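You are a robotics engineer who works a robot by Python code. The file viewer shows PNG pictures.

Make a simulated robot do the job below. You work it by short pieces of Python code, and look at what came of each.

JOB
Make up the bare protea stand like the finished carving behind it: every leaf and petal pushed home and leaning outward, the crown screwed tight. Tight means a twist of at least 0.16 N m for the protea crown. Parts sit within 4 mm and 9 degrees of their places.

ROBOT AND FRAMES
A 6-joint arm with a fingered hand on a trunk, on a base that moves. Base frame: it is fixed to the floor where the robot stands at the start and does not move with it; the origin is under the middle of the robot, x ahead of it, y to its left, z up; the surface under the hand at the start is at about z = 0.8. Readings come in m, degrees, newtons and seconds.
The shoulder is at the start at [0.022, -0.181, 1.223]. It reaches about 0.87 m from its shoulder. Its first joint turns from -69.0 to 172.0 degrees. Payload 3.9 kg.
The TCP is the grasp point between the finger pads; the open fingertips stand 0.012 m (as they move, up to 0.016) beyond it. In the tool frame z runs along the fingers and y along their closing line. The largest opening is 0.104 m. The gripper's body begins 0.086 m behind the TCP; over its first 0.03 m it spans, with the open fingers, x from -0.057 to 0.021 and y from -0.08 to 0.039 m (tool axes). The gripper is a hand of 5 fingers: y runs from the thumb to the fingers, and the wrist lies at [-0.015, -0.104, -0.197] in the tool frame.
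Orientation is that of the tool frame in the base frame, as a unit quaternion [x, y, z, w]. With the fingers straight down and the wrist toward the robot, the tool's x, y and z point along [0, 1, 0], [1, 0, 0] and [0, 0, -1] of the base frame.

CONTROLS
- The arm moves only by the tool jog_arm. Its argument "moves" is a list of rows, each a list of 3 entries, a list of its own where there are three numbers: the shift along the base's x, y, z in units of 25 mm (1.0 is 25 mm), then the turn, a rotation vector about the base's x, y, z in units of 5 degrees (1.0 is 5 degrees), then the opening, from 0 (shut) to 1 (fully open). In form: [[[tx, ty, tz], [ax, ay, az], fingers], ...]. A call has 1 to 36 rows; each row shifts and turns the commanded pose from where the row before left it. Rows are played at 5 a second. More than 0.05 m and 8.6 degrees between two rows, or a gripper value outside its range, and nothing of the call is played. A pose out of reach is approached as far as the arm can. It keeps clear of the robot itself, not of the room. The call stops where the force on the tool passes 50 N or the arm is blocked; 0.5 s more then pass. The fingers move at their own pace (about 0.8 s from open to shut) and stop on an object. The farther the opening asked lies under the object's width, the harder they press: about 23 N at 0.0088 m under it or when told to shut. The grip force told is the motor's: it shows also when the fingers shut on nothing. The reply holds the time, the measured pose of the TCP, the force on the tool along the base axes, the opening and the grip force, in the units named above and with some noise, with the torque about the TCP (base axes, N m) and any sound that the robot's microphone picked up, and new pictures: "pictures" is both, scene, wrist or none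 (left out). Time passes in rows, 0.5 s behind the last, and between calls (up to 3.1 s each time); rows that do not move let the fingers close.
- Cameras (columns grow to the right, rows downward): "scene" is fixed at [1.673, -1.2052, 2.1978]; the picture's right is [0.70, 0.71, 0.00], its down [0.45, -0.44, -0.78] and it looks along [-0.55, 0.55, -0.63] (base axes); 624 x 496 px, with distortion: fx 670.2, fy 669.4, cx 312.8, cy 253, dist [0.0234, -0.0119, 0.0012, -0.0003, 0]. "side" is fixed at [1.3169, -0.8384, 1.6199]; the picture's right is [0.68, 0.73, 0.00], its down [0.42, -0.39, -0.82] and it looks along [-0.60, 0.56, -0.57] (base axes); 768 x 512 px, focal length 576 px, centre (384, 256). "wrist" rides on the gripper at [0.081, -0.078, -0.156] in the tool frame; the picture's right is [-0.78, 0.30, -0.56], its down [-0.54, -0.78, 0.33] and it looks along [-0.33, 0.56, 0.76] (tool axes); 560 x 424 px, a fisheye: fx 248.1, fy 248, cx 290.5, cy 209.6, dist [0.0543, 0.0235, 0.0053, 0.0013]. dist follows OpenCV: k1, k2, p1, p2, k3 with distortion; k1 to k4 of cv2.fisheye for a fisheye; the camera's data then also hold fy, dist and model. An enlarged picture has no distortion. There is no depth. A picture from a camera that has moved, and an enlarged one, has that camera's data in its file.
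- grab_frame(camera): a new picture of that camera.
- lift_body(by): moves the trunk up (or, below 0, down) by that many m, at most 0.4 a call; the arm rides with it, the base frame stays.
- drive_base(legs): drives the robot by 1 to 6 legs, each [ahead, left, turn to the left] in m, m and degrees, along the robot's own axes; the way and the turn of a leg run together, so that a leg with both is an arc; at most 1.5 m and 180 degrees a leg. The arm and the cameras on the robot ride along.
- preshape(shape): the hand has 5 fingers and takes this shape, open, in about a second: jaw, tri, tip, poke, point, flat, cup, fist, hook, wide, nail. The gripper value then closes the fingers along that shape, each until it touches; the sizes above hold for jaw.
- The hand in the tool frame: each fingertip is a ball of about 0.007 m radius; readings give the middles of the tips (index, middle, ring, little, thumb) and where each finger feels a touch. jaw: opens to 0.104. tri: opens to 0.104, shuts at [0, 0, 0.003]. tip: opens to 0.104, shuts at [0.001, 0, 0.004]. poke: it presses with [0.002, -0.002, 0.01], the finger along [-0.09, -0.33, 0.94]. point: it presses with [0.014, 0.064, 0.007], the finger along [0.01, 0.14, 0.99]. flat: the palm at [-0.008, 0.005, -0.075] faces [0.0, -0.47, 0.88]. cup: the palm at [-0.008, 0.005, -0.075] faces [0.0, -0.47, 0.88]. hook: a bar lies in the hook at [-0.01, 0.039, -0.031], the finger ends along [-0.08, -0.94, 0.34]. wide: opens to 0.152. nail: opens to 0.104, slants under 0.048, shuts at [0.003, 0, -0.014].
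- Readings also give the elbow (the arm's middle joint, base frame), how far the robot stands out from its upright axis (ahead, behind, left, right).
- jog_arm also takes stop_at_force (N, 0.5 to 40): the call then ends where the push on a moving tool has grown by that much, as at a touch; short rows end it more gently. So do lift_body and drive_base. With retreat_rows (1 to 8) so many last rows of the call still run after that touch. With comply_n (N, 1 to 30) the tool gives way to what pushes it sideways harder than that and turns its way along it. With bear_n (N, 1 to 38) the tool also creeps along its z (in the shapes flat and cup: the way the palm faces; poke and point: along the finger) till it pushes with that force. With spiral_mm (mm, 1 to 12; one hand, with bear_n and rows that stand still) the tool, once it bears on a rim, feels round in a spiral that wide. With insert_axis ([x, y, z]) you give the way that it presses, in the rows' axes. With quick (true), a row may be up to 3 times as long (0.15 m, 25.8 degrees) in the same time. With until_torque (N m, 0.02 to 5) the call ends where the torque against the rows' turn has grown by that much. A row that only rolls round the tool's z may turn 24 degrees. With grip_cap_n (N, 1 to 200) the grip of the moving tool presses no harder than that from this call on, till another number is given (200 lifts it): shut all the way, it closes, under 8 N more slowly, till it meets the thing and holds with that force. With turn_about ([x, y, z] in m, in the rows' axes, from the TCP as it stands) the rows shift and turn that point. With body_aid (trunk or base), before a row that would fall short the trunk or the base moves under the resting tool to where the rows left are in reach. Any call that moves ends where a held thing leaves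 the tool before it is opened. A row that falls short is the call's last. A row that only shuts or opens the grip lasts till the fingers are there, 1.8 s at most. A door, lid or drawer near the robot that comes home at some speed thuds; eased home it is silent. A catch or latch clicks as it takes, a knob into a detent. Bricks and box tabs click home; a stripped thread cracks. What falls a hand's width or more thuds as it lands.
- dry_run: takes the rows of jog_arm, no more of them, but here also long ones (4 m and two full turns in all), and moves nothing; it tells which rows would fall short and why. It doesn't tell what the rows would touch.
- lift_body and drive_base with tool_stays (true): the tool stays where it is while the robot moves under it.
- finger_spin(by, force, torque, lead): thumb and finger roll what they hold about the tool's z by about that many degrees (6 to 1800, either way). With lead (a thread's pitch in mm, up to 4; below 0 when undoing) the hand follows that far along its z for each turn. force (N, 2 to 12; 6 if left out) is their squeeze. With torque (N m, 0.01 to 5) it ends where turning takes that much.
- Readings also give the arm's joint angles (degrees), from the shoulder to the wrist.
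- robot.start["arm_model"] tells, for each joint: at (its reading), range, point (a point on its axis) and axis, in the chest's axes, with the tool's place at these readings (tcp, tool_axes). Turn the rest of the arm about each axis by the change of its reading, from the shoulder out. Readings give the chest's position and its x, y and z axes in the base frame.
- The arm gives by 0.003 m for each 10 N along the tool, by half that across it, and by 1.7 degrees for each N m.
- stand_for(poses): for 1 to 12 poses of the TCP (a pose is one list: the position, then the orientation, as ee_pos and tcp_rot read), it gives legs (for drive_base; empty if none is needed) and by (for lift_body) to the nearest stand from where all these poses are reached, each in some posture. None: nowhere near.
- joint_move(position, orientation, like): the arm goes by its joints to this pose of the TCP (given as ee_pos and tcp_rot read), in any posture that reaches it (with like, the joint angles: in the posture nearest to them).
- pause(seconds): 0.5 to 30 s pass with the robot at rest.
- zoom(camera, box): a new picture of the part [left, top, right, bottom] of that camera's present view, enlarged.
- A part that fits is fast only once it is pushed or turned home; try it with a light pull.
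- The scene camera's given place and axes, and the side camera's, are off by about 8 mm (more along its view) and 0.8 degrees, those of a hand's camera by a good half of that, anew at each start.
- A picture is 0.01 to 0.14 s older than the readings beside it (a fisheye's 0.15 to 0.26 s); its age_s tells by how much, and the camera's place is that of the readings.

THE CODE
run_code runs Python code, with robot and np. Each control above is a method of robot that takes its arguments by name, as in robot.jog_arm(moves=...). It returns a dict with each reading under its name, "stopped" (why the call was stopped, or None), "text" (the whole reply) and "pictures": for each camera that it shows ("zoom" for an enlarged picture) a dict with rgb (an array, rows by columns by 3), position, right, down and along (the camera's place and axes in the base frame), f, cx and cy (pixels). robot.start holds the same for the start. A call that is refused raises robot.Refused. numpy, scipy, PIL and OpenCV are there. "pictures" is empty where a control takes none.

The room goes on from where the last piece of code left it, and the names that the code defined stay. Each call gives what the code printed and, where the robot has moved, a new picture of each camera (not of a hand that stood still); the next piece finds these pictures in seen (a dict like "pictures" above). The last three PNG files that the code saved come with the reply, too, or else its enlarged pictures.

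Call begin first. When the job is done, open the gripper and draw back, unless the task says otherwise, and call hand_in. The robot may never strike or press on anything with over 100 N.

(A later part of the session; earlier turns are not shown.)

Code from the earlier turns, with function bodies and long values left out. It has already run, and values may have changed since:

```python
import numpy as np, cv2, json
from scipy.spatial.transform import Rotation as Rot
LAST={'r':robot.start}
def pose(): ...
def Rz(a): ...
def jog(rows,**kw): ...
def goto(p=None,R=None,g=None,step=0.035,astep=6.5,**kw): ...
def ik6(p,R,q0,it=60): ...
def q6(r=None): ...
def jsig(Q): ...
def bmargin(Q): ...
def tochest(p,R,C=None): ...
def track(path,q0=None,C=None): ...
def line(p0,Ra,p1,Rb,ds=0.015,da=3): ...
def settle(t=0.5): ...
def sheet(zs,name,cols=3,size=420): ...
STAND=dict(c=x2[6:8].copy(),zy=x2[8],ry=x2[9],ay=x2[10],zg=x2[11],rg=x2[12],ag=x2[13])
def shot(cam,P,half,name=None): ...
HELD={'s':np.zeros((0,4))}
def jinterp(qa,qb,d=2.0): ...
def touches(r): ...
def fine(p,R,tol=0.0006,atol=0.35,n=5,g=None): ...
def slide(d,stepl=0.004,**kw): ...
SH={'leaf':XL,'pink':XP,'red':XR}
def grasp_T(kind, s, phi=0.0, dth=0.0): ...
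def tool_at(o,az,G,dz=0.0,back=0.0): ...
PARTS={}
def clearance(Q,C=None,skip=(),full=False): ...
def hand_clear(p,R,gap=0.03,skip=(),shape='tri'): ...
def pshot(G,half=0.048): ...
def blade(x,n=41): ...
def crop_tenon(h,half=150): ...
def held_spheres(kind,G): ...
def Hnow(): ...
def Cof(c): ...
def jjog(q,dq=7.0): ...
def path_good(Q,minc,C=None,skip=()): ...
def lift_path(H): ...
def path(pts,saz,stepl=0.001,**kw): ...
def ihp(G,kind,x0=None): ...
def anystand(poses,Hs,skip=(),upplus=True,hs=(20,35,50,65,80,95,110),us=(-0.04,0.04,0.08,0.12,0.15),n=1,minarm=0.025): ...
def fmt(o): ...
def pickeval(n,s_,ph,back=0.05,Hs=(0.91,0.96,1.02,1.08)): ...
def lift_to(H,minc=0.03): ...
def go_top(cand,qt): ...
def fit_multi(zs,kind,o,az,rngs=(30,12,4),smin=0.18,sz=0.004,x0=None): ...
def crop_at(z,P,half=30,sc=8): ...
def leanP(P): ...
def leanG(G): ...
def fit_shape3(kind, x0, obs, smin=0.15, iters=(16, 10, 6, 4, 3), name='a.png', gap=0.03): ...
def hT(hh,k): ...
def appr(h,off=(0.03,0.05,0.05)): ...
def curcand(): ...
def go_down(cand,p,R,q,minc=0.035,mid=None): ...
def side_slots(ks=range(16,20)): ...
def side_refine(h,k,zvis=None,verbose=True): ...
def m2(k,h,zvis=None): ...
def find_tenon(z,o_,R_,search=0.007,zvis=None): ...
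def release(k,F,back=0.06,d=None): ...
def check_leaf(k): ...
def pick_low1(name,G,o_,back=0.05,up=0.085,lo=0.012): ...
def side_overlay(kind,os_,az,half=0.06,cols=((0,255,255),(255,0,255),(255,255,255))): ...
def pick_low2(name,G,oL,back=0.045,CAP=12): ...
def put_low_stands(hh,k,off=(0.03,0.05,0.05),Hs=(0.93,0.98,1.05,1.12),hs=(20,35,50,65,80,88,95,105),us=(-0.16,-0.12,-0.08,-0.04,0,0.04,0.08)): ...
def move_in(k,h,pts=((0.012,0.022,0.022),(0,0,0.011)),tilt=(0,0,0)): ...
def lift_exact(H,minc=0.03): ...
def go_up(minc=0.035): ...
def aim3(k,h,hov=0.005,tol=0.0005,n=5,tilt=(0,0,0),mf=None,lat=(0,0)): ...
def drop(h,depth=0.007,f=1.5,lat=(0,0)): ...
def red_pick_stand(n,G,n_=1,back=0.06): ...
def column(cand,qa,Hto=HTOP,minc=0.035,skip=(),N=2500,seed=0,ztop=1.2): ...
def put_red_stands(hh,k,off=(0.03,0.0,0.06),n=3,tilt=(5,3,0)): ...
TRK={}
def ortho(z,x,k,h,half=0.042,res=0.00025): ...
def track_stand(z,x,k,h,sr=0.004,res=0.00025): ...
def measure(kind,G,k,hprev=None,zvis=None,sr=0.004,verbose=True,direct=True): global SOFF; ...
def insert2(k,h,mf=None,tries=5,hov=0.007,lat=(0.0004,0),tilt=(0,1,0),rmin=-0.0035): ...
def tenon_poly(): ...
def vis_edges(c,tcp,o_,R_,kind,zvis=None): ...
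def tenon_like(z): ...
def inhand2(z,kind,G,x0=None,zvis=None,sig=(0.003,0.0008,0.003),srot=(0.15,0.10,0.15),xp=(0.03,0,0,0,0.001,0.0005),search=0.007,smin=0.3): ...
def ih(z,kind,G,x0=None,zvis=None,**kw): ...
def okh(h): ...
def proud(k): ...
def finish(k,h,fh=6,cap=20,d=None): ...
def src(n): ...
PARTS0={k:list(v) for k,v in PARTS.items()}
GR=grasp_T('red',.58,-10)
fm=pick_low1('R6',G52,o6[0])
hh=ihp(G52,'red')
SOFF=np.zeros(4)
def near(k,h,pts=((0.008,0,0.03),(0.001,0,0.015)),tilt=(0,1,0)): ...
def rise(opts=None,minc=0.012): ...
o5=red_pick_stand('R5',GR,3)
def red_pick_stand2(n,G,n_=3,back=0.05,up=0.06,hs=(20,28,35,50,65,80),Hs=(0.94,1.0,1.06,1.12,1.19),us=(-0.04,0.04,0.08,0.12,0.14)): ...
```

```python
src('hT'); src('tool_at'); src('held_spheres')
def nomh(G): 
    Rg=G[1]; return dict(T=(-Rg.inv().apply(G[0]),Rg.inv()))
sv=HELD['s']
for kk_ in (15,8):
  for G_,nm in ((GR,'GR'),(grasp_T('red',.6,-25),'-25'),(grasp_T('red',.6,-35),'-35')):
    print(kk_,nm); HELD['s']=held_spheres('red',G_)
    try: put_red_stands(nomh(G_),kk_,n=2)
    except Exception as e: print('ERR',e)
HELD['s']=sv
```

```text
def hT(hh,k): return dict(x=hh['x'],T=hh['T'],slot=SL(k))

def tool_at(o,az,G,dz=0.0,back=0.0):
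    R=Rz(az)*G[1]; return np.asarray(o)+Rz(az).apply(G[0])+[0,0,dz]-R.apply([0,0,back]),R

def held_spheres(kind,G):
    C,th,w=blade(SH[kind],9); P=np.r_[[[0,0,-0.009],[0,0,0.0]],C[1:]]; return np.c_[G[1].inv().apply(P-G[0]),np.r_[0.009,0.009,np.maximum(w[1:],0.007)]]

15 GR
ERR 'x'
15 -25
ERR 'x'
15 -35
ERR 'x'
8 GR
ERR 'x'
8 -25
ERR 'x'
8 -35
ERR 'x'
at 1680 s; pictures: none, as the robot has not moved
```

```python
def nomh(G): 
    Rg=G[1]; return dict(x=np.zeros(6),T=(-Rg.inv().apply(G[0]),Rg.inv()))
sv=HELD['s']
for kk_ in (15,8):
  for G_,nm in ((GR,'GR'),(grasp_T('red',.6,-25),'-25'),(grasp_T('red',.6,-35),'-35')):
    print(kk_,nm); HELD['s']=held_spheres('red',G_)
    try: put_red_stands(nomh(G_),kk_,n=2)
    except Exception as e: print('ERR',e)
HELD['s']=sv
```

```text
15 GR
1.00 [0.06, 0.3, 35.0, 1.34] [-41, 120, 77, -57, 63, -140] 0.176 mcrown
1.00 [0.06, 0.3, 35.0, 1.27] [-28, 119, 78, -61, 74, -139] 0.175 mcrown
[(0.012468194218843653, 'P6'), (0.01077849300969871, 'P6'), (0.02534351503132642, 'P0')] (0.0154, 'P6') (0.0196, 'M10')
15 -25
0.81 [0.12, -0.0, 65.0, 1.27] [-35, 125, 75, -54, 82, -121] 0.115 M3
0.76 [0.12, -0.0, 65.0, 1.34] [-47, 126, 73, -50, 72, -122] 0.116 M3
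[(0.009960154253245134, 'M10'), (0.010778493009698801, 'P6'), (0.0253435150313264, 'P0')] (0.01, 'M10') (-0.0039, 'M10')
15 -35
0.84 [0.06, 0.22, 50.0, 1.27] [-30, 119, 76, -71, 88, -140] 0.115 M2
0.84 [0.12, 0.08, 65.0, 1.34] [-40, 118, 79, -65, 81, -123] 0.105 M2
[(0.009080593854362301, 'M10'), (0.01077849300969871, 'P6'), (0.02534351503132642, 'P0')] (0.0091, 'M10') (-0.004, 'M10')
8 GR
0.85 [0.12, 0.1, 65.0, 1.34] [-32, 115, 89, -70, 65, -143] 0.177 mcrown
0.81 [0.12, -0.05, 80.0, 1.27] [-26, 114, 73, -65, 77, -145] 0.177 mcrown
[(0.012468194218843574, 'P7'), (0.010778493009698836, 'P7'), (0.02534351503132636, 'P6')] (0.0154, 'P7') (0.0463, 'P7')
8 -25
0.85 [0.0, 0.7, 20.0, 1.19] [-15, 115, 60, -77, 75, 137] 0.120 P7
0.83 [0.0, 0.7, 20.0, 1.12] [-1, 117, 58, -79, 84, 133] 0.112 P4
[(0.013481738381423216, 'P7'), (0.010778493009698732, 'P7'), (0.025343515031326338, 'P6')] (0.0161, 'P7') (0.0442, 'P7')
8 -35
0.86 [-0.08, 0.55, 35.0, 1.12] [2, 115, 62, -91, 86, 144] 0.103 P4
0.85 [0.12, 0.02, 80.0, 1.34] [-38, 118, 83, -78, 76, -145] 0.205 hind
[(0.012611573315313925, 'P7'), (0.010778493009698836, 'P7'), (0.02534351503132636, 'P6')] (0.0152, 'P7') (0.0424, 'P7')
at 1680 s; pictures: none, as the robot has not moved
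```

```python
o5=red_pick_stand2('R5',GR)
fm=pick_low1('R5',GR,o5[0],up=0.06)
TOFF=np.array([-1.7,0,-1.6])*1e-3
sheet([fm['ims'][0],fm['ims'][1],side_overlay('red',[fm['o'],PARTS['R5'][1]+TOFF],PARTS['R5'][2])],'a.png',3,520)
```

```text
Traceback (most recent call last):
  File "code170", line 7, in pick_low1
    go_up(); print('down',go_down(c,*tool_at(o,az,Gt,back=back,dz=up),q))
                          ~~~~~~~^^^^^^^^^^^^^^^^^^^^^^^^^^^^^^^^^^^^^^^
  File "code162", line 24, in go_down
    lift_exact(cand[3])
    ~~~~~~~~~~^^^^^^^^^
  File "code176", line 6, in lift_exact
    lift_to(Hnow()+d*(0.94 if min(H,Hnow())<1.02 else 0.98),minc)
    ~~~~~~~^^^^^^^^^^^^^^^^^^^^^^^^^^^^^^^^^^^^^^^^^^^^^^^^^^^^^^
  File "code149", line 23, in lift_to
    if c is None or c<min(minc,clearance(q6())[0]-0.003): raise RuntimeError('lift not clear %s'%c)
                                                          ^^^^^^^^^^^^^^^^^^^^^^^^^^^^^^^^^^^^^^^^^
RuntimeError: lift not clear None
at 1693 s; pictures: scene, wrist, side
```

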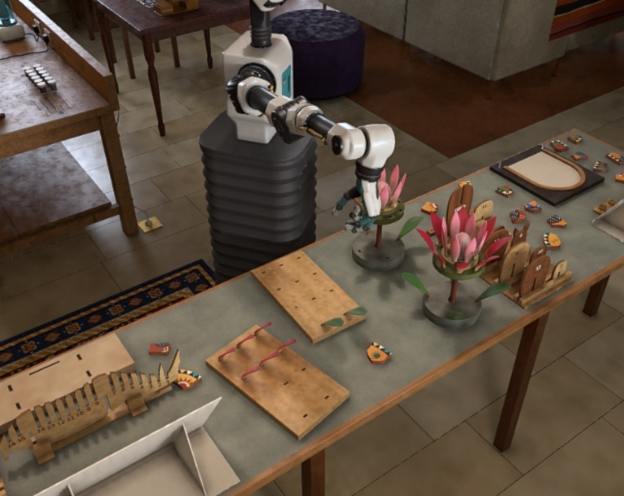

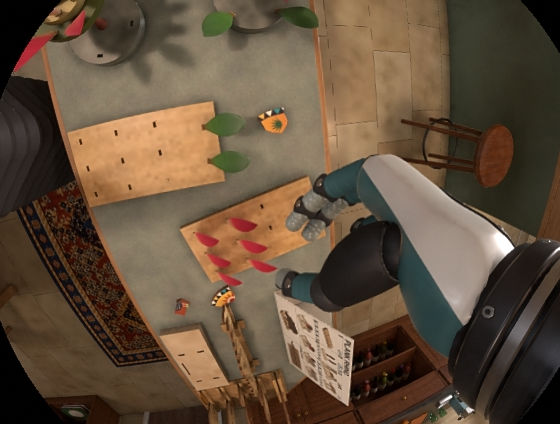

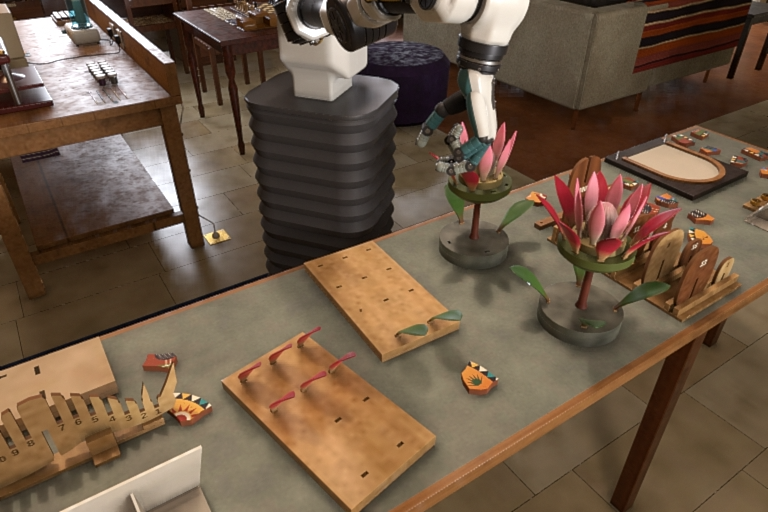

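```python
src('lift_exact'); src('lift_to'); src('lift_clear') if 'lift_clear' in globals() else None
print(q6(),pose()[0],curcand(),Hnow(),bmargin(q6()[None]),jsig(q6()[None]))
```

```text
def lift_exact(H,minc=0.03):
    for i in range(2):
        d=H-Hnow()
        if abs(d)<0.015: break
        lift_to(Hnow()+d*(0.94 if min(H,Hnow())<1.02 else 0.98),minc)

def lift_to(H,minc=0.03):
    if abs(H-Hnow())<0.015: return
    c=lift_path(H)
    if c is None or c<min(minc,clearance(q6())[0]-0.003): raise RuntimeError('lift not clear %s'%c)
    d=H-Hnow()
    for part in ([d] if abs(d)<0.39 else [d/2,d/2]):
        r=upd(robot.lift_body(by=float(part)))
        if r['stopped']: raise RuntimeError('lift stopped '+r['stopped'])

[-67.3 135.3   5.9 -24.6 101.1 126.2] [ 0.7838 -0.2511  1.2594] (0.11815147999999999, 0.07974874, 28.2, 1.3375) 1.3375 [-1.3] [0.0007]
at 1693 s; pictures: none, as the robot has not moved
```

```python
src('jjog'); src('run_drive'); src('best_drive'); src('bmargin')
s,c,q,a=o5[0]; _,o,az=PARTS['R5']; p,R=tool_at(o,az,leanG(GR),back=0.05,dz=0.06)
qa,ok=ik6(*tochest(p,R,Cof(c)),q); print(qa,ok)
col=column(c,qa); print(col)
print(LAST['r']['text'])
```

```text
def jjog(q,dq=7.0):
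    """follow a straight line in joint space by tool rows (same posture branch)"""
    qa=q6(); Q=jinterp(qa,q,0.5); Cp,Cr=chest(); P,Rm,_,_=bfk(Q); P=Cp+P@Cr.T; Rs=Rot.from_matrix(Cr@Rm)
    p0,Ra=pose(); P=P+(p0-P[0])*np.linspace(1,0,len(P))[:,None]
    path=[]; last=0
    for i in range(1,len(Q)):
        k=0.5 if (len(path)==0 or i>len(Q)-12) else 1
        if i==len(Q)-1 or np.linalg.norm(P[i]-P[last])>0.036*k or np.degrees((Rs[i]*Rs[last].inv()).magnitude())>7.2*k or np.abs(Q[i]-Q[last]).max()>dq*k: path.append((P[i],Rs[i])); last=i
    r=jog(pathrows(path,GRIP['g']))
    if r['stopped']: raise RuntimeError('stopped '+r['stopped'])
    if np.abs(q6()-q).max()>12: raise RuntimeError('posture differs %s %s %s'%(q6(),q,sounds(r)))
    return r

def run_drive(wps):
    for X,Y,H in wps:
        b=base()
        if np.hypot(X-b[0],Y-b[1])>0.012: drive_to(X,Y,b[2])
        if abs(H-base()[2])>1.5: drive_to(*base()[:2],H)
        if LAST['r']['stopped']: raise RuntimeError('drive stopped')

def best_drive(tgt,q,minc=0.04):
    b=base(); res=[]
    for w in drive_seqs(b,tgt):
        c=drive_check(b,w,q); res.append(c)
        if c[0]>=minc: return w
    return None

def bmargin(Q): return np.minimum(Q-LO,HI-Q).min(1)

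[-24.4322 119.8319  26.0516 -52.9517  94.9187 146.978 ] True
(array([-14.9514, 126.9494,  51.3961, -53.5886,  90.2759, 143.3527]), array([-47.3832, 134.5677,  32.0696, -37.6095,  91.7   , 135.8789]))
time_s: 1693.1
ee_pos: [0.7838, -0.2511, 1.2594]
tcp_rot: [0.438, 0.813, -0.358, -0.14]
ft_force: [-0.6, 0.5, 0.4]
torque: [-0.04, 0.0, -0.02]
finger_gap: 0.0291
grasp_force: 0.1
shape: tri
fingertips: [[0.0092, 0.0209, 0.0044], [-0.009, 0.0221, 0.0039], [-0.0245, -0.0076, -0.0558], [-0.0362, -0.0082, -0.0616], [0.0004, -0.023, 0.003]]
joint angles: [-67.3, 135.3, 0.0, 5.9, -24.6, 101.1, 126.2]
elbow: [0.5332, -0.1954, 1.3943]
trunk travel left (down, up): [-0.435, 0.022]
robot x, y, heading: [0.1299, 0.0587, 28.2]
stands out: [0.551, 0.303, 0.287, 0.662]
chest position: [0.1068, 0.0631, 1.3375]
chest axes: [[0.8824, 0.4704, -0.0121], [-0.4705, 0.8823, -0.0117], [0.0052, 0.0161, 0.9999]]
at 1693 s; pictures: none, as the robot has not moved
```

```python
qt=np.array([-40,132,45,-45,91,138.]); Q=jinterp(q6(),qt,3); print(clearance(Q,full=True))
try: jjog(qt,dq=4)
except Exception as e: print(e)
settle(); print(q6(),pose()[0],Hnow())
```

```text
[(0.3058, 'mcrown'), (0.3416, 'mbowl'), (0.3632, 'crown2')]
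[-40.4 131.9  44.1 -44.7  91.3 137.4] [ 0.7307 -0.2431  1.2655] 1.3377
at 1697 s; pictures: scene, wrist, side
```

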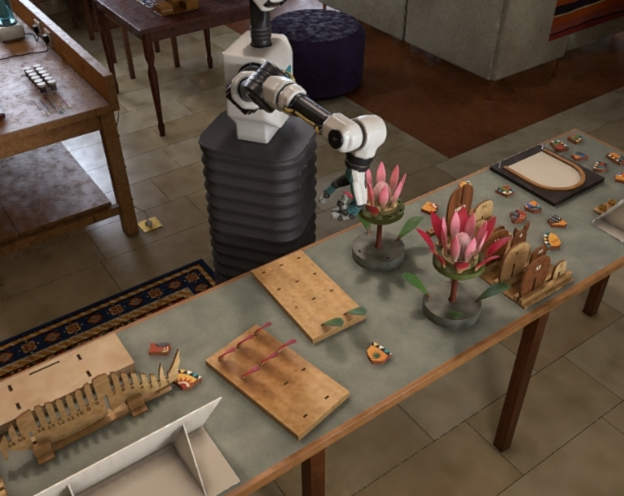

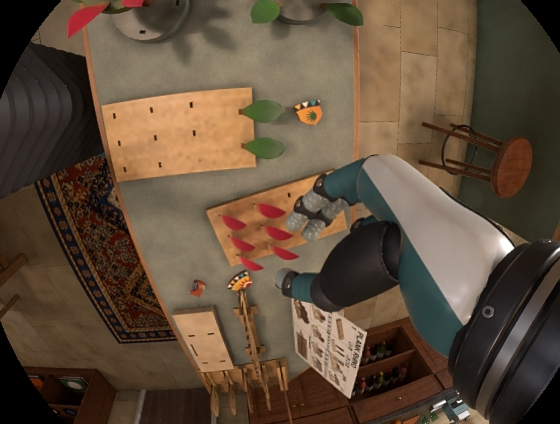

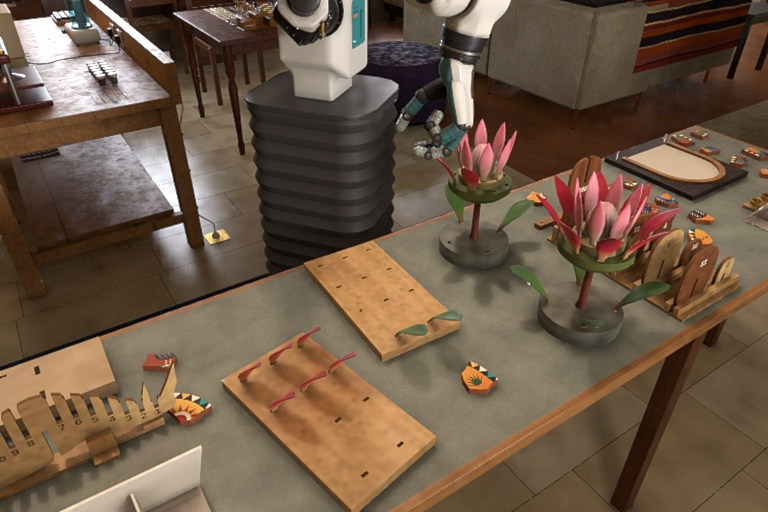

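```python
print(lift_path(1.06)); lift_exact(1.06); settle(); print(q6(),pose()[0],Hnow())
Gt=leanG(GR)
for b_,u_ in ((0.05,0.06),(0.04,0.05),(0.045,0.012),(0.045,0),(0,0),(0,0.07)):
    qa,ok=ik6(*tochest(*tool_at(o,az,Gt,back=b_,dz=u_)),q); print(b_,u_,ok,qa.round(0),jsig(qa[None]).round(3),clearance(qa,skip=['R5'] if b_==0 else ()))
```

```text
0.05849659333683326
[-10.  124.3  59.1 -59.2  93.7 144.2] [ 0.7318 -0.2439  0.993 ] 1.0591
0.05 0.06 True [-29. 118.  20. -50.  96. 142.] [0.026] (0.04091498120350034, 'R5')
0.04 0.05 True [-23. 116.  27. -55.  93. 145.] [0.034] (0.022430927891285545, 'R5')
0.045 0.012 True [-25. 114.  30. -55.  89. 147.] [0.036] (0.0034529366988136387, 'R5')
0.045 0 True [-25. 113.  31. -55.  87. 148.] [0.036] (0.009480737087477278, 'R5')
0 0 True [ -7. 104.  43. -74.  87. 155.] [0.032] (0.021768778607304088, 'R4')
0 0.07 True [ -6. 110.  38. -71.  94. 151.] [0.039] (0.04711921903480387, 'R4')
at 1701 s; pictures: scene, wrist, side
```

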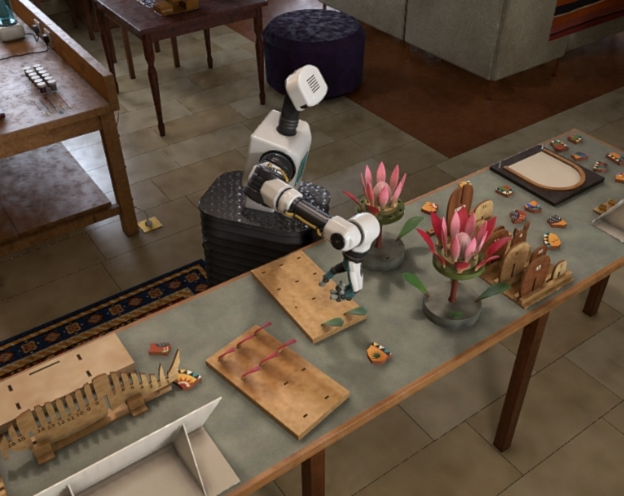

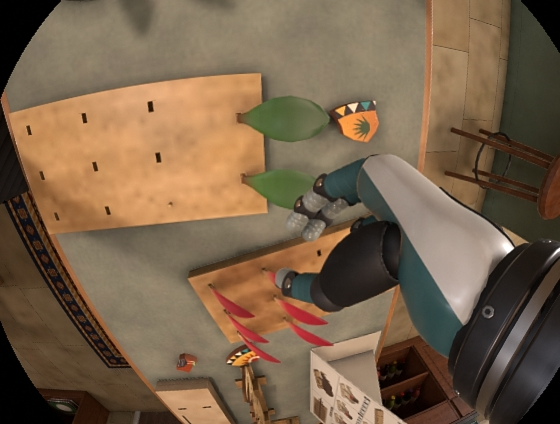

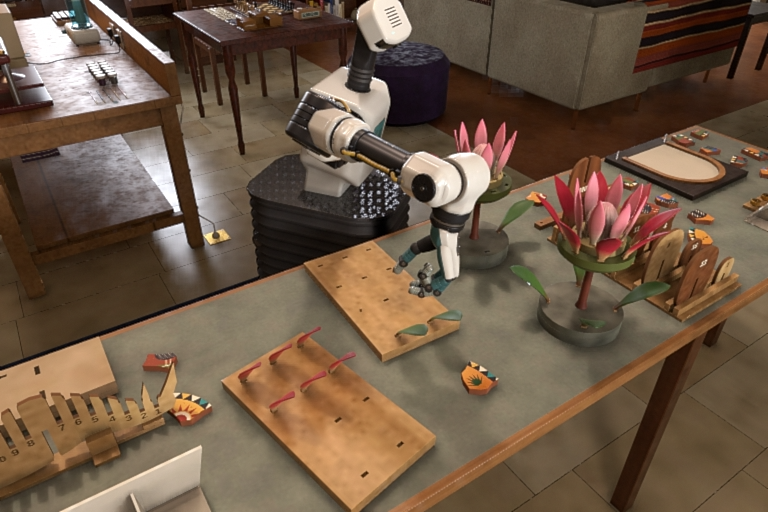

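```python
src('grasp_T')
def side_dir(G,az,ang):
    # direction of retreat in the blade's plane, turned by ang from the tool's -z about the closing line
    R=Rz(az)*G[1]; return (R*Rot.from_rotvec([0,np.radians(ang),0])).apply([0,0,-1])
pg,Rg=tool_at(o,az,Gt)
for ang in (-100,-80,-60,-40,-20,0,20,40,60,80):
    d=side_dir(Gt,az,ang); cs=[hand_clear(pg+d*t,Rg,gap=0.028)[0] for t in np.arange(0.0,0.055,0.005)]
    qa,ok=ik6(*tochest(pg+d*0.045,Rg),q)
    print(ang,d.round(2),min(cs),cs[-2],qa.round(0),jsig(qa[None]).round(3))
```

```text
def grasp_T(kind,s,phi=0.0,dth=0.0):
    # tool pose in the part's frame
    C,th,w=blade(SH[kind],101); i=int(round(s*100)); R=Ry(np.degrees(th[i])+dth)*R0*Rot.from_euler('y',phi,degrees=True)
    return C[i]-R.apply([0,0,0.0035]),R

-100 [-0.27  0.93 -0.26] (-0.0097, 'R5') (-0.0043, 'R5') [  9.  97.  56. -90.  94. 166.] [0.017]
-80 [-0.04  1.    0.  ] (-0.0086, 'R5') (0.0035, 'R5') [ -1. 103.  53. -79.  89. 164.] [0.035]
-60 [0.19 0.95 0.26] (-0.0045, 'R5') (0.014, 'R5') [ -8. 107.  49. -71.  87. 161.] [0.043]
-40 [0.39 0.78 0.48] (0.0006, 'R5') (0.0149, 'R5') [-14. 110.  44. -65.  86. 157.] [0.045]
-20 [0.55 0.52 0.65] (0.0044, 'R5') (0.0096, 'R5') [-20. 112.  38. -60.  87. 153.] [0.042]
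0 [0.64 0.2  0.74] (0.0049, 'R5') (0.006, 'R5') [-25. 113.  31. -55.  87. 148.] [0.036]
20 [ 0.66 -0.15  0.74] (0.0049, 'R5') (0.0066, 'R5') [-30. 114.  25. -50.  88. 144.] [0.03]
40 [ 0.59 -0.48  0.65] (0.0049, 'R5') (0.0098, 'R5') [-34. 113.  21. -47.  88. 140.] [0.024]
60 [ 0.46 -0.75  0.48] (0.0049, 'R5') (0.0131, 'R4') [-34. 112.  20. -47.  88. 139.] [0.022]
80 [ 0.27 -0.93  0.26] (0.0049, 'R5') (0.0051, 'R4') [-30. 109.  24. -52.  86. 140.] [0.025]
at 1701 s; pictures: none, as the robot has not moved
```

```python
def pickA(name,G,ang=0,back=0.058,up=0.025,qs=None):
    kind,o,az=PARTS[name]; Gt=leanG(G); pg,Rg=tool_at(o+TOFF,az,Gt); d=side_dir(Gt,az,ang)
    if qs is not None:
        qa,ok=ik6(*tochest(pg+d*back+[0,0,up+0.035],Rg),qs); assert ok; Q=jinterp(q6(),qa,2.5); print(clearance(Q,full=True)); assert path_good(Q,0.02); jjog(qa,dq=5); settle()
    mid=Rz(az).apply(blade(SH[kind],5)[0][2])*0.9; zA=shot('wrist',o+mid,0.085)
    p=pg+d*back+[0,0,0.004]; Q=track(line(*pose(),p,Rg)); print(clearance(Q,full=True),bmargin(Q).min().round(1),jsig(Q).min().round(3)); assert clearance(Q)[0]>0.006
    r=goto(p,Rg,step=0.008,stop_at_force=3); assert not r['stopped']; settle()
    zB=shot('wrist',o+mid,0.08); fm=fit_multi([zA,zB],kind,o,az,sz=0.002); print((fm['x']*[1e3,1e3,1e3,1,1,1]).round(1),fm['n'],round(fm['mad'],2))
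    sheet([fm['ims'][0],fm['ims'][1],side_overlay(kind,[fm['o'],o+TOFF],az)],'a.png',3,520); return fm
fm=pickA('R5',GR,-28,qs=q)
```

```text
Traceback (most recent call last):
  File "code220", line 10, in <module>
    fm=pickA('R5',GR,-28,qs=q)
  File "code220", line 2, in pickA
    kind,o,az=PARTS[name]; Gt=leanG(G); pg,Rg=tool_at(o+TOFF,az,Gt); d=side_dir(Gt,az,ang)
                                                        ^^^^
NameError: name 'TOFF' is not defined
at 1701 s; pictures: none, as the robot has not moved
```

```python
TOFF=np.array([-1.7,0,-1.6])*1e-3
fm=pickA('R5',GR,-28,qs=q)
```

```text
[(0.0428, 'R5'), (0.0561, 'L1'), (0.0741, 'L0')]
[(0.0191, 'R5'), (0.0685, 't2'), (0.0705, 'R2')] 17.2 0.045
[ 0.4  1.  -0.3 -0.4  0.1  2.5] [72, 39] 0.51
at 1708 s; pictures: scene, wrist, side, a.png
```

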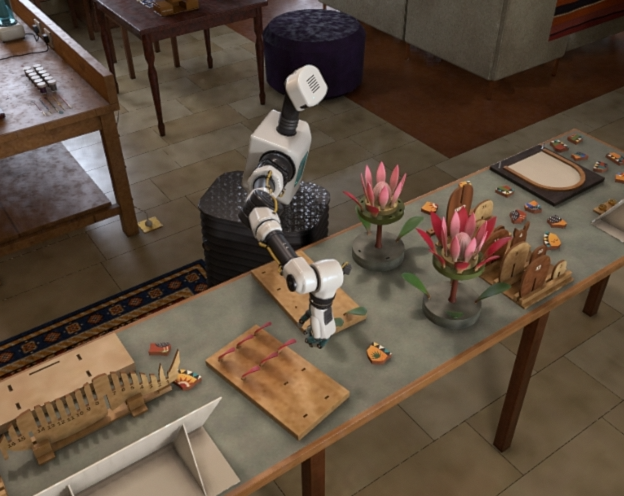

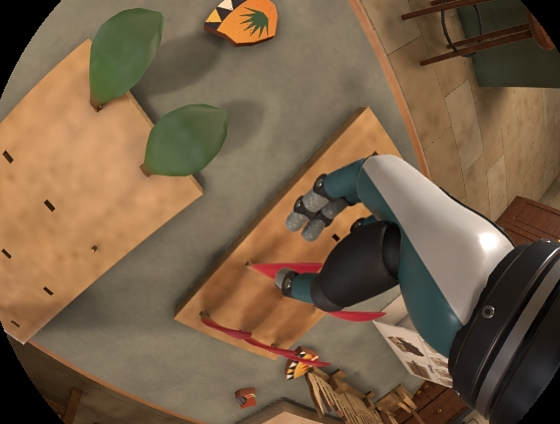

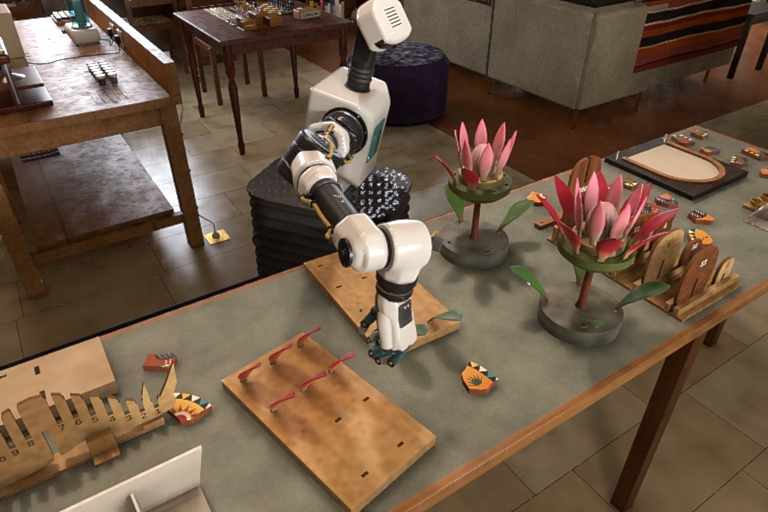

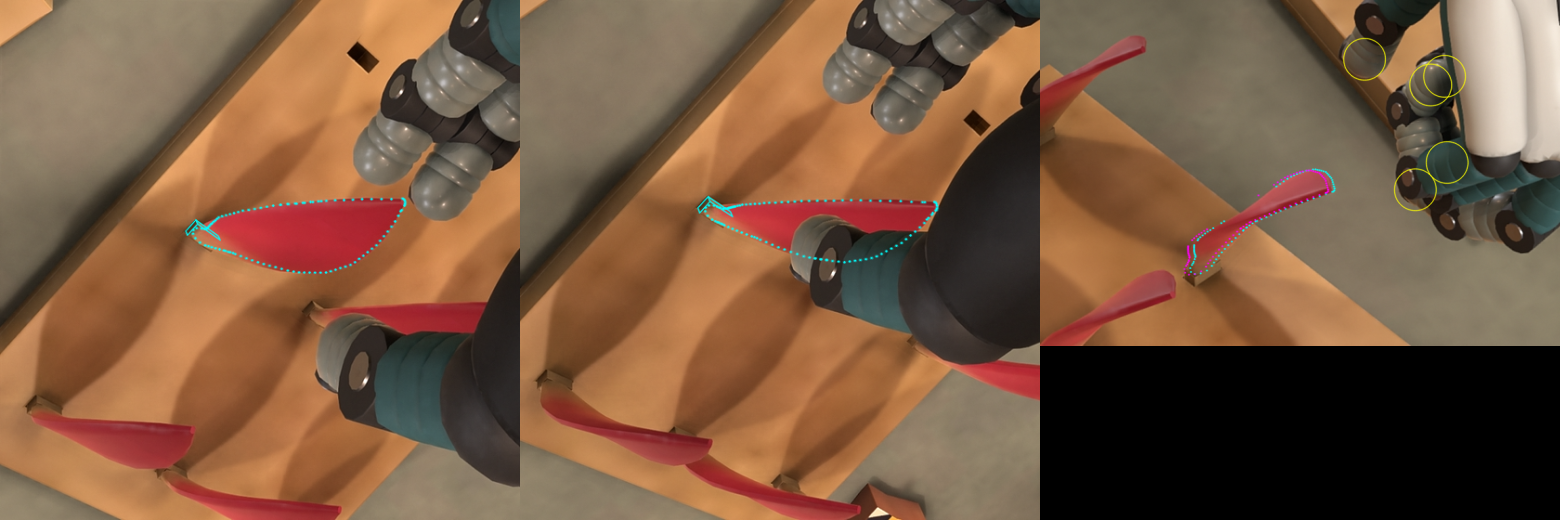

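```python
def pickB(name,G,oL,angs=((-20,0.04),(-10,0.02)),CAP=12):
    kind,o,az=PARTS[name]; Gt=leanG(G); pg,Rg=tool_at(oL,az,Gt); PARTS[name][1]=np.array(oL)
    for a_,b_ in list(angs)+[(0,0)]:
        p=pg+side_dir(Gt,az,a_)*b_; Q=track(line(*pose(),p,Rg)); c=clearance(Q,skip=[name],full=True); print('  in',c[0],clearance(Q)[0].round(4),bmargin(Q).min().round(1),jsig(Q).min().round(3)); assert c[0][0]>0.006
        r=goto(p,Rg,step=0.005,stop_at_force=2); assert not r['stopped'],'touched'
    settle(); e=fine(pg+Rg.apply([0,0.0007,0]),Rg,0.0008,0.5,3); settle(); zC=shot('wrist',oL+Rz(az).apply(blade(SH[kind],5)[0][2])*0.8,0.065)
    r=jog([[[0,0,0],[0,0,0],g] for g in (0.2,0.14,0.09,0.06,0.03,0.0,0.0,0.0,0.0)],grip_cap_n=CAP); print('  closed',r['finger_gap'],r['grasp_force'],r['mean force'],touches(r))
    assert r['finger_gap']>0.0012; zD=pshot(G,0.06)
    r=slide([0,0,0.024],0.002,stop_at_force=5); assert not r['stopped'],'stuck'
    PARTS[name][1]=None; HELD.update(s=held_spheres(kind,G),name=name,G=G,kind=kind,o=oL)
    p,R=pose(); Q=track(line(p,R,p+[0,0,0.045],R)); c=clearance(Q,skip=['t2','t1'],full=True); print('  lift',c); assert c[0][0]>0.005
    r=slide([0,0,0.045],0.005,stop_at_force=4); assert not r['stopped']; settle()
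    hh=ihp(G,kind); sheet([np.asarray(zC['rgb']),np.asarray(zD['rgb']),hh['im']],'a.png',3,520); return hh
hh=pickB('R5',GR,PARTS['R5'][1]+np.array([-0.9,0.3,-1.2])*1e-3)
o_,h=put_red_stands(hh,15)
```

```text
Traceback (most recent call last):
  File "code222", line 14, in <module>
    hh=pickB('R5',GR,PARTS['R5'][1]+np.array([-0.9,0.3,-1.2])*1e-3)
  File "code222", line 4, in pickB
    p=pg+side_dir(Gt,az,a_)*b_; Q=track(line(*pose(),p,Rg)); c=clearance(Q,skip=[name],full=True); print('  in',c[0],clearance(Q)[0].round(4),bmargin(Q).min().round(1),jsig(Q).min().round(3)); assert c[0][0]>0.006
                                                                                                                     ^^^^^^^^^^^^^^^^^^^^^
AttributeError: 'float' object has no attribute 'round'
at 1708 s; pictures: none, as the robot has not moved
```

```python
def pickB(name,G,oL,angs=((-20,0.04),(-10,0.02)),CAP=12):
    kind,o,az=PARTS[name]; Gt=leanG(G); pg,Rg=tool_at(oL,az,Gt); PARTS[name][1]=np.array(oL)
    for a_,b_ in list(angs)+[(0,0)]:
        p=pg+side_dir(Gt,az,a_)*b_; Q=track(line(*pose(),p,Rg)); c=clearance(Q,skip=[name],full=True); print('  in',c[0],round(clearance(Q)[0],4),bmargin(Q).min().round(1),jsig(Q).min().round(3)); assert c[0][0]>0.006
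        r=goto(p,Rg,step=0.005,stop_at_force=2); assert not r['stopped'],'touched'
    settle(); e=fine(pg+Rg.apply([0,0.0007,0]),Rg,0.0008,0.5,3); settle(); zC=shot('wrist',oL+Rz(az).apply(blade(SH[kind],5)[0][2])*0.8,0.065)
    r=jog([[[0,0,0],[0,0,0],g] for g in (0.2,0.14,0.09,0.06,0.03,0.0,0.0,0.0,0.0)],grip_cap_n=CAP); print('  closed',r['finger_gap'],r['grasp_force'],r['mean force'],touches(r))
    assert r['finger_gap']>0.0012; zD=pshot(G,0.06)
    r=slide([0,0,0.024],0.002,stop_at_force=5); assert not r['stopped'],'stuck'
    PARTS[name][1]=None; HELD.update(s=held_spheres(kind,G),name=name,G=G,kind=kind,o=oL)
    p,R=pose(); Q=track(line(p,R,p+[0,0,0.045],R)); c=clearance(Q,skip=['t2','t1'],full=True); print('  lift',c); assert c[0][0]>0.005
    r=slide([0,0,0.045],0.005,stop_at_force=4); assert not r['stopped']; settle()
    hh=ihp(G,kind); sheet([np.asarray(zC['rgb']),np.asarray(zD['rgb']),hh['im']],'a.png',3,520); return hh
print(PARTS['R5'][1]-PARTS0['R5'][1])
hh=pickB('R5',GR,PARTS['R5'][1].copy())
o_,h=put_red_stands(hh,15)
```

```text
[-0.0009  0.0003 -0.0012]
  in (0.0538, 'R4') 0.0121 18.0 0.042
  in (0.0346, 'R4') 0.0105 17.9 0.038
  in (0.0214, 'R4') 0.0049 16.7 0.032
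  closed 0.0075 11.9 [-0.35, -0.04, 0.6] ['touch: [[0.0074, 0.0033, 0.0031], [-0.0079, 0.0028, 0.0034], -, -, [0.0001, -0.0032, 0.0016]]']
  lift [(0.0206, 'R2'), (0.0296, 'R4'), (0.0359, 'table')]
  in hand [-0.5 -1.5 -1.3] [0.6 0.9 3.6] 48 1.1 12 0.35
1.00 [0.06, 0.3, 35.0, 1.27] [-27, 118, 77, -61, 75, -138] 0.178 mcrown
1.00 [0.06, 0.3, 35.0, 1.34] [-40, 120, 76, -56, 64, -139] 0.178 mcrown
0.92 [0.06, 0.3, 35.0, 1.19] [-12, 118, 77, -63, 87, -138] 0.178 mcrown
[(0.013324940015653056, 'P6'), (0.010954799524025784, 'P6'), (0.025688698050536616, 'P6')] (0.0161, 'P6') (0.0242, 'M10')
at 1725 s; pictures: scene, wrist, side, a.png
```

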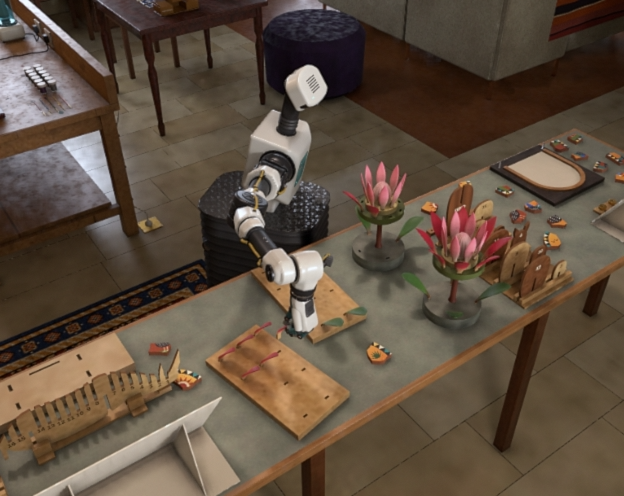

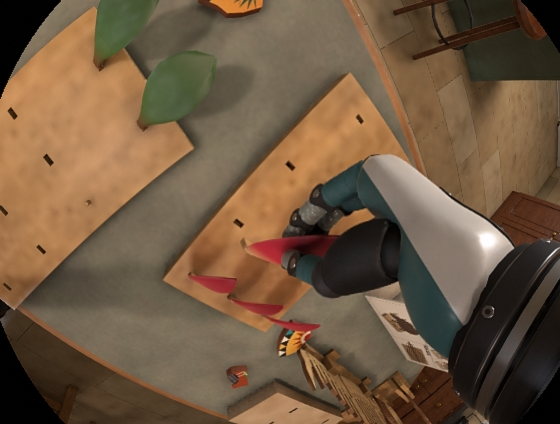

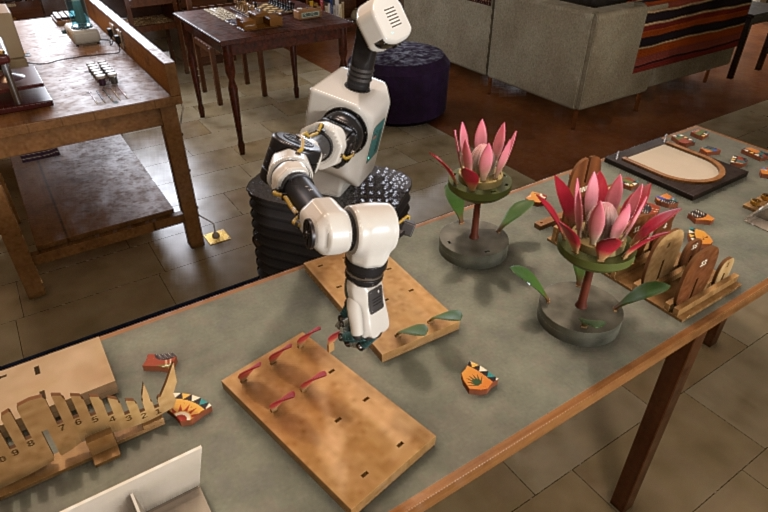

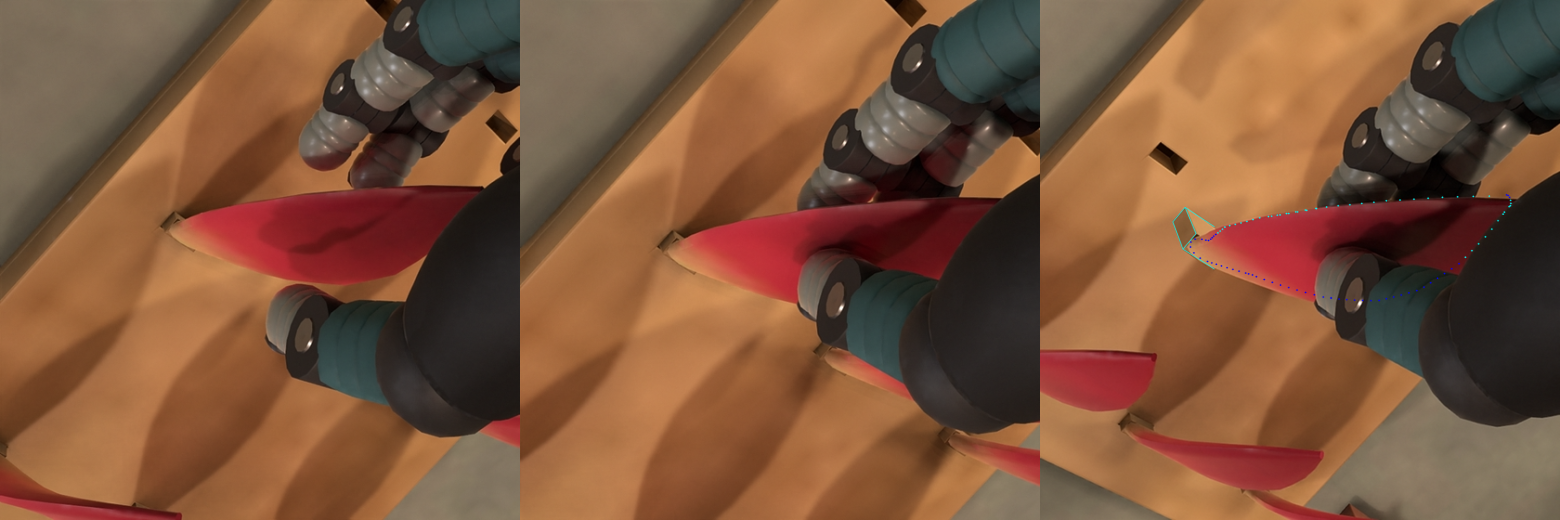

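```python
p,R=pose(); d=np.array([-0.01,0.02,0.04]); Q=track(line(p,R,p+d,R)); print(clearance(Q,full=True),jsig(Q).min()); r=slide(d,0.008,stop_at_force=3); settle()
def arrive(k,h,hh,o1,off=(0.03,0,0.06)):
    global SOFF
    s,c,q,a=o1; go_up(); print(go_down(c,*appr(h,off),q)); SOFF=np.zeros(4); TRK.clear()
    return measure(HELD['kind'],HELD['G'],k,hh,sr=0.007)
k=15; h=arrive(k,h,hh,o_[1])
sheet([h['im'],np.asarray(h['zs']['rgb'])],'a.png',2,600)
```

```text
[(0.0107, 'R2'), (0.0514, 'R4'), (0.0586, 't2')] 0.04130175691981747
(0.02562082632708079, 'P6')
err [30.7 -1.1 61. ] rot [-0.7  0.6  0.2] | hand [ 0.4 -2.  -1. ] [1.  0.4 2.2] 43 1.6 12 0.63 | stand [ 0.7  0.8 -0.1  0. ] [8, 15]
at 1750 s; pictures: scene, wrist, side, a.png
```

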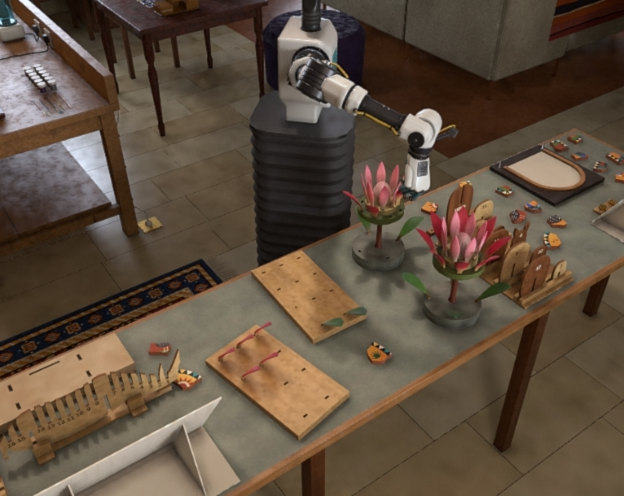

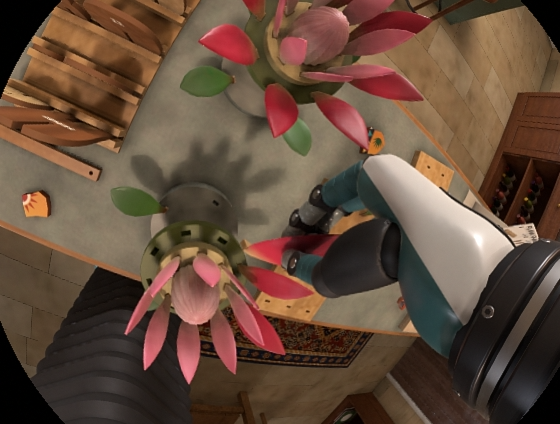

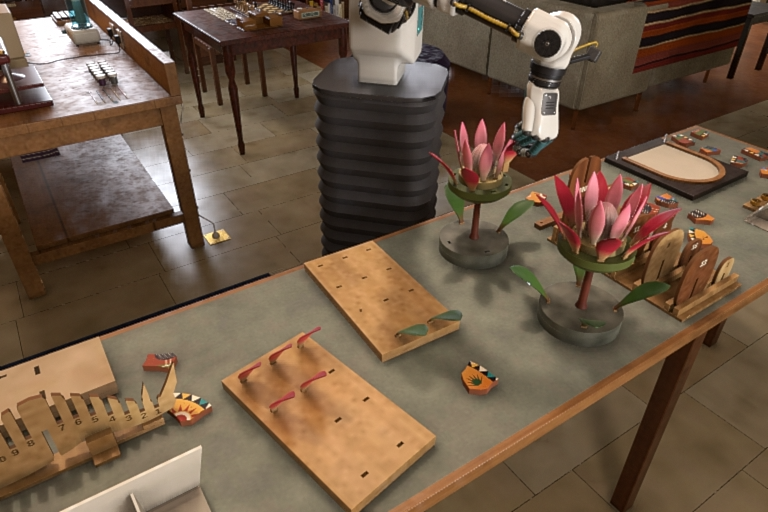

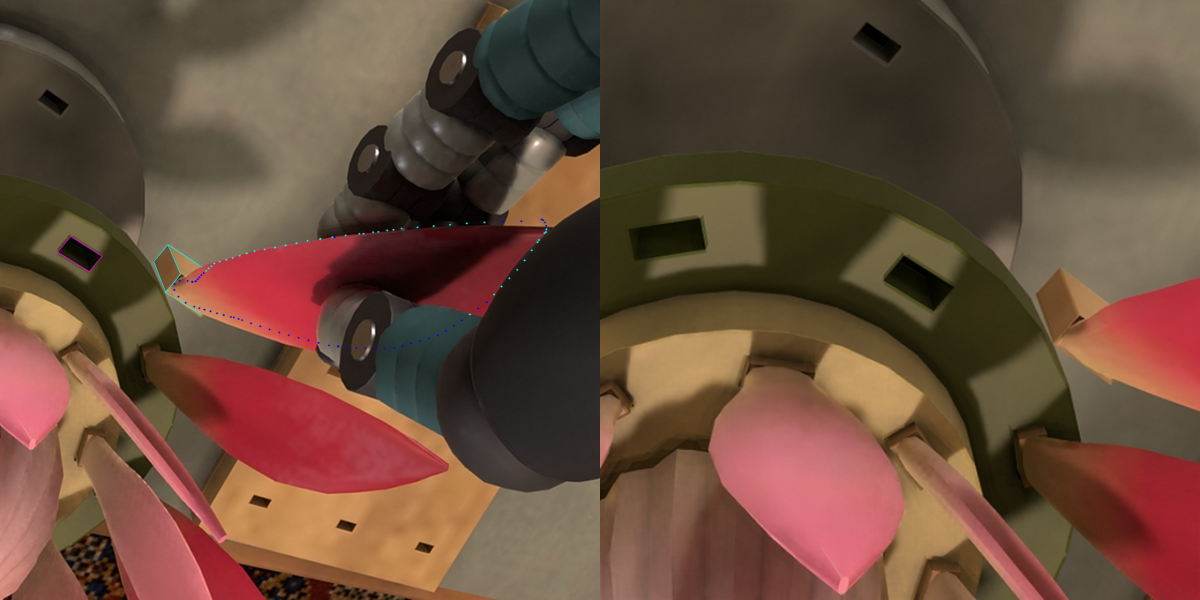

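```python
h=near(k,h); h=side_refine(h,k)
sheet([h['im'],crop_tenon(h,170),h['sim']],'a.png',3,520)
```

```text
move [(0.0126, 'P6'), (0.0145, 'P0'), (0.0338, 'M10')]
err [ 3.6  3.  30.6] rot [ 0.4  1.8 -0.9] | hand [ 1.1 -1.1 -1. ] [0.6 0.1 3.5] 46 1.8 12 0.83 | stand [ 0.8  0.7 -0.   0. ] [8, 15] trk [-0.04  0.07] 0.68
  move [(0.0109, 'P6'), (0.0118, 'P0'), (0.0295, 'crown')]
err [ 2.5  0.6 14.2] rot [ 0.5 -0.5  0.7] | hand [-0.6 -1.2 -1.4] [1.1 0.2 4.6] 49 1.2 12 1.14 | stand [-0.4  1.2 -0.   0. ] ['t'] TRACKED 0.80
   two views [ 4.04  3.13 20.08] depth -6.6 residual 0.54 score 1.66
at 1756 s; pictures: scene, wrist, side, a.png
```

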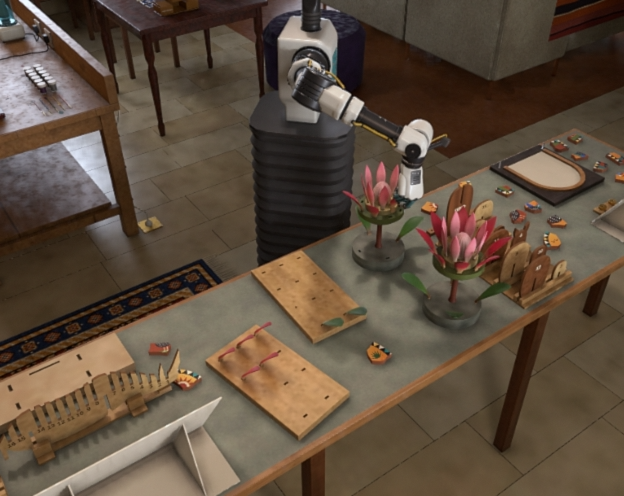

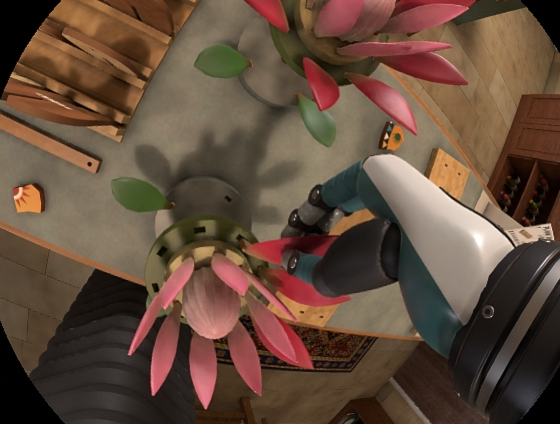

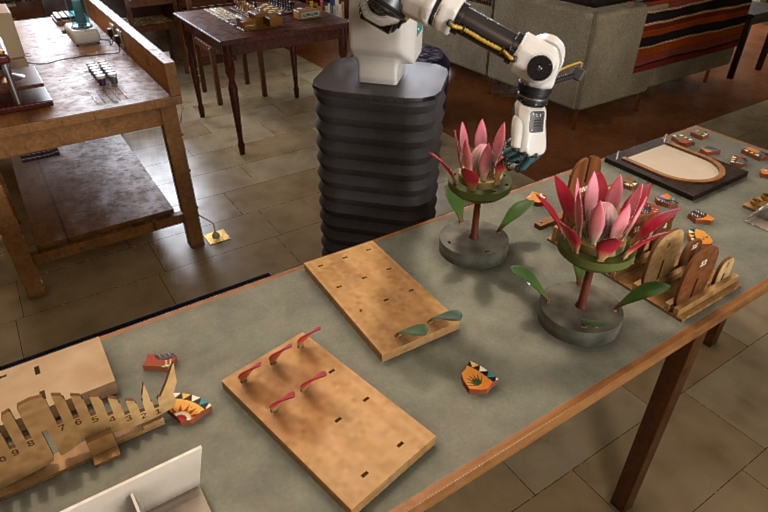

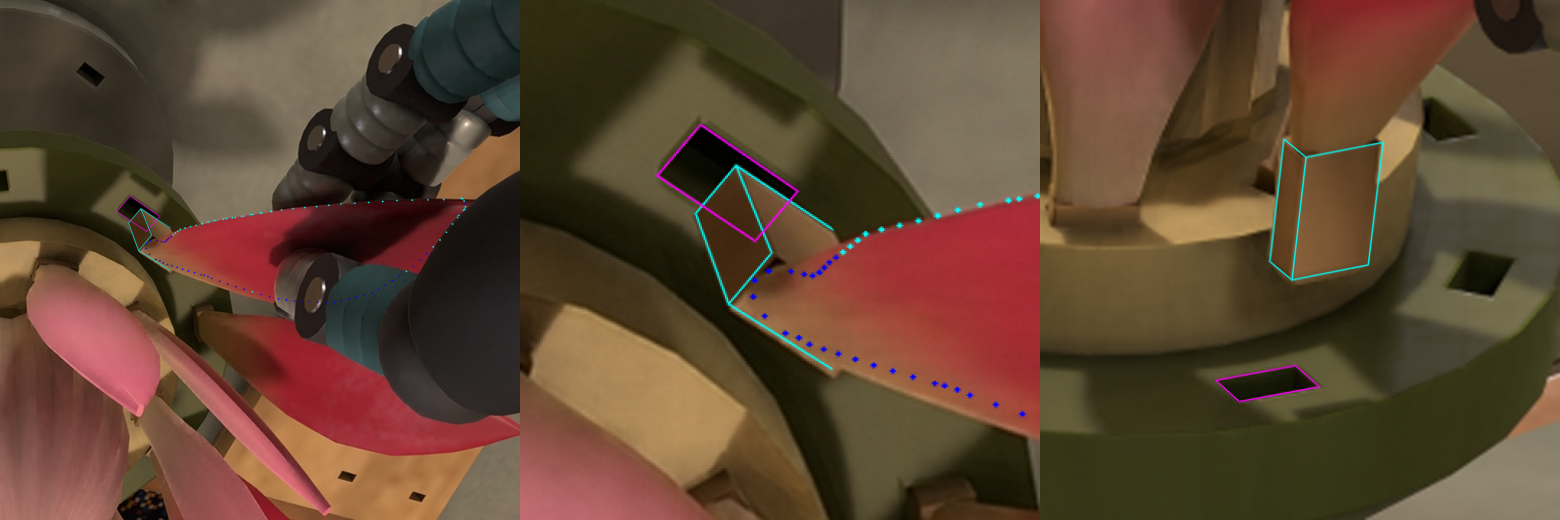

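```python
def okh(h): return h['nt']>=6 and h['et']<1.45 and h['nb']>(25 if HELD['kind']=='pink' else 11) and h['eb']<(2.6 if HELD['kind']=='pink' else 3.8) and h['ns'] and h.get('reg',1)>0.3
def ranges(h):
    # distance from the wrist camera to the tenon's middle: wrist fit, two views, nominal grip
    so,saz=h['slot']; o_,R_=h['W']; b=o_+R_.apply([0,0,-0.008]); cp=h['z']['position']; d=Rz(saz).apply(h['e2']-h['err']) if 'e2' in h else 0
    G=HELD['G']; oT,RT=nomh(G)['T']; oT2,RT2=h['T']; Rt=R_*RT2.inv(); pt=o_-Rt.apply(oT2); bn=pt+Rt.apply(oT+RT.apply([0,0,-0.008]))
    return np.round(np.array([np.linalg.norm(b-cp),np.linalg.norm(b+d-cp),np.linalg.norm(bn-cp)])*1000,1)
print(ranges(h))
e=h['e2']-np.array([0.0004,0,0.009]); r=path([-e],h['slot'][1],stepl=0.003,stop_at_force=2); assert not r['stopped']; settle()
h=m2(k,h); print(ranges(h))
h,ims,ok=insert2(k,h); print(ok,ranges(h)); sheet(ims[-6:],'a.png',3,420)
```

```text
[261.8 255.2 257.3]
err [-0.8 -2.3  2.4] rot [ 0.7 -0.6  0.9] | hand [-0.5 -1.2 -1.7] [1.2 0.2 4.2] 51 1.1 12 1.12 | stand [-1.6  0.8 -0.   0. ] ['t'] TRACKED 0.77
   two views [ 0.61 -0.04  7.17] depth -5.4 residual 0.25 score 1.73
[262.2 256.8 258.2]
  drop False 13.3 [0.1 0.3 0.1]
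err [ -1.9  -3.1 -12.1] rot [-0.  -0.4  0.5] | hand [-0.1 -1.5 -1. ] [0.  0.7 5.7] 50 1.0 8 0.6 | stand [-1.4 -1.1 -0.   0. ] ['t'] TRACKED 0.75
   two views [-0.08 -0.31 -6.23] depth -6.8 residual 0.15 score 1.35
True [265.1 258.4 259.1]
at 1763 s; pictures: scene, wrist, side, a.png
```

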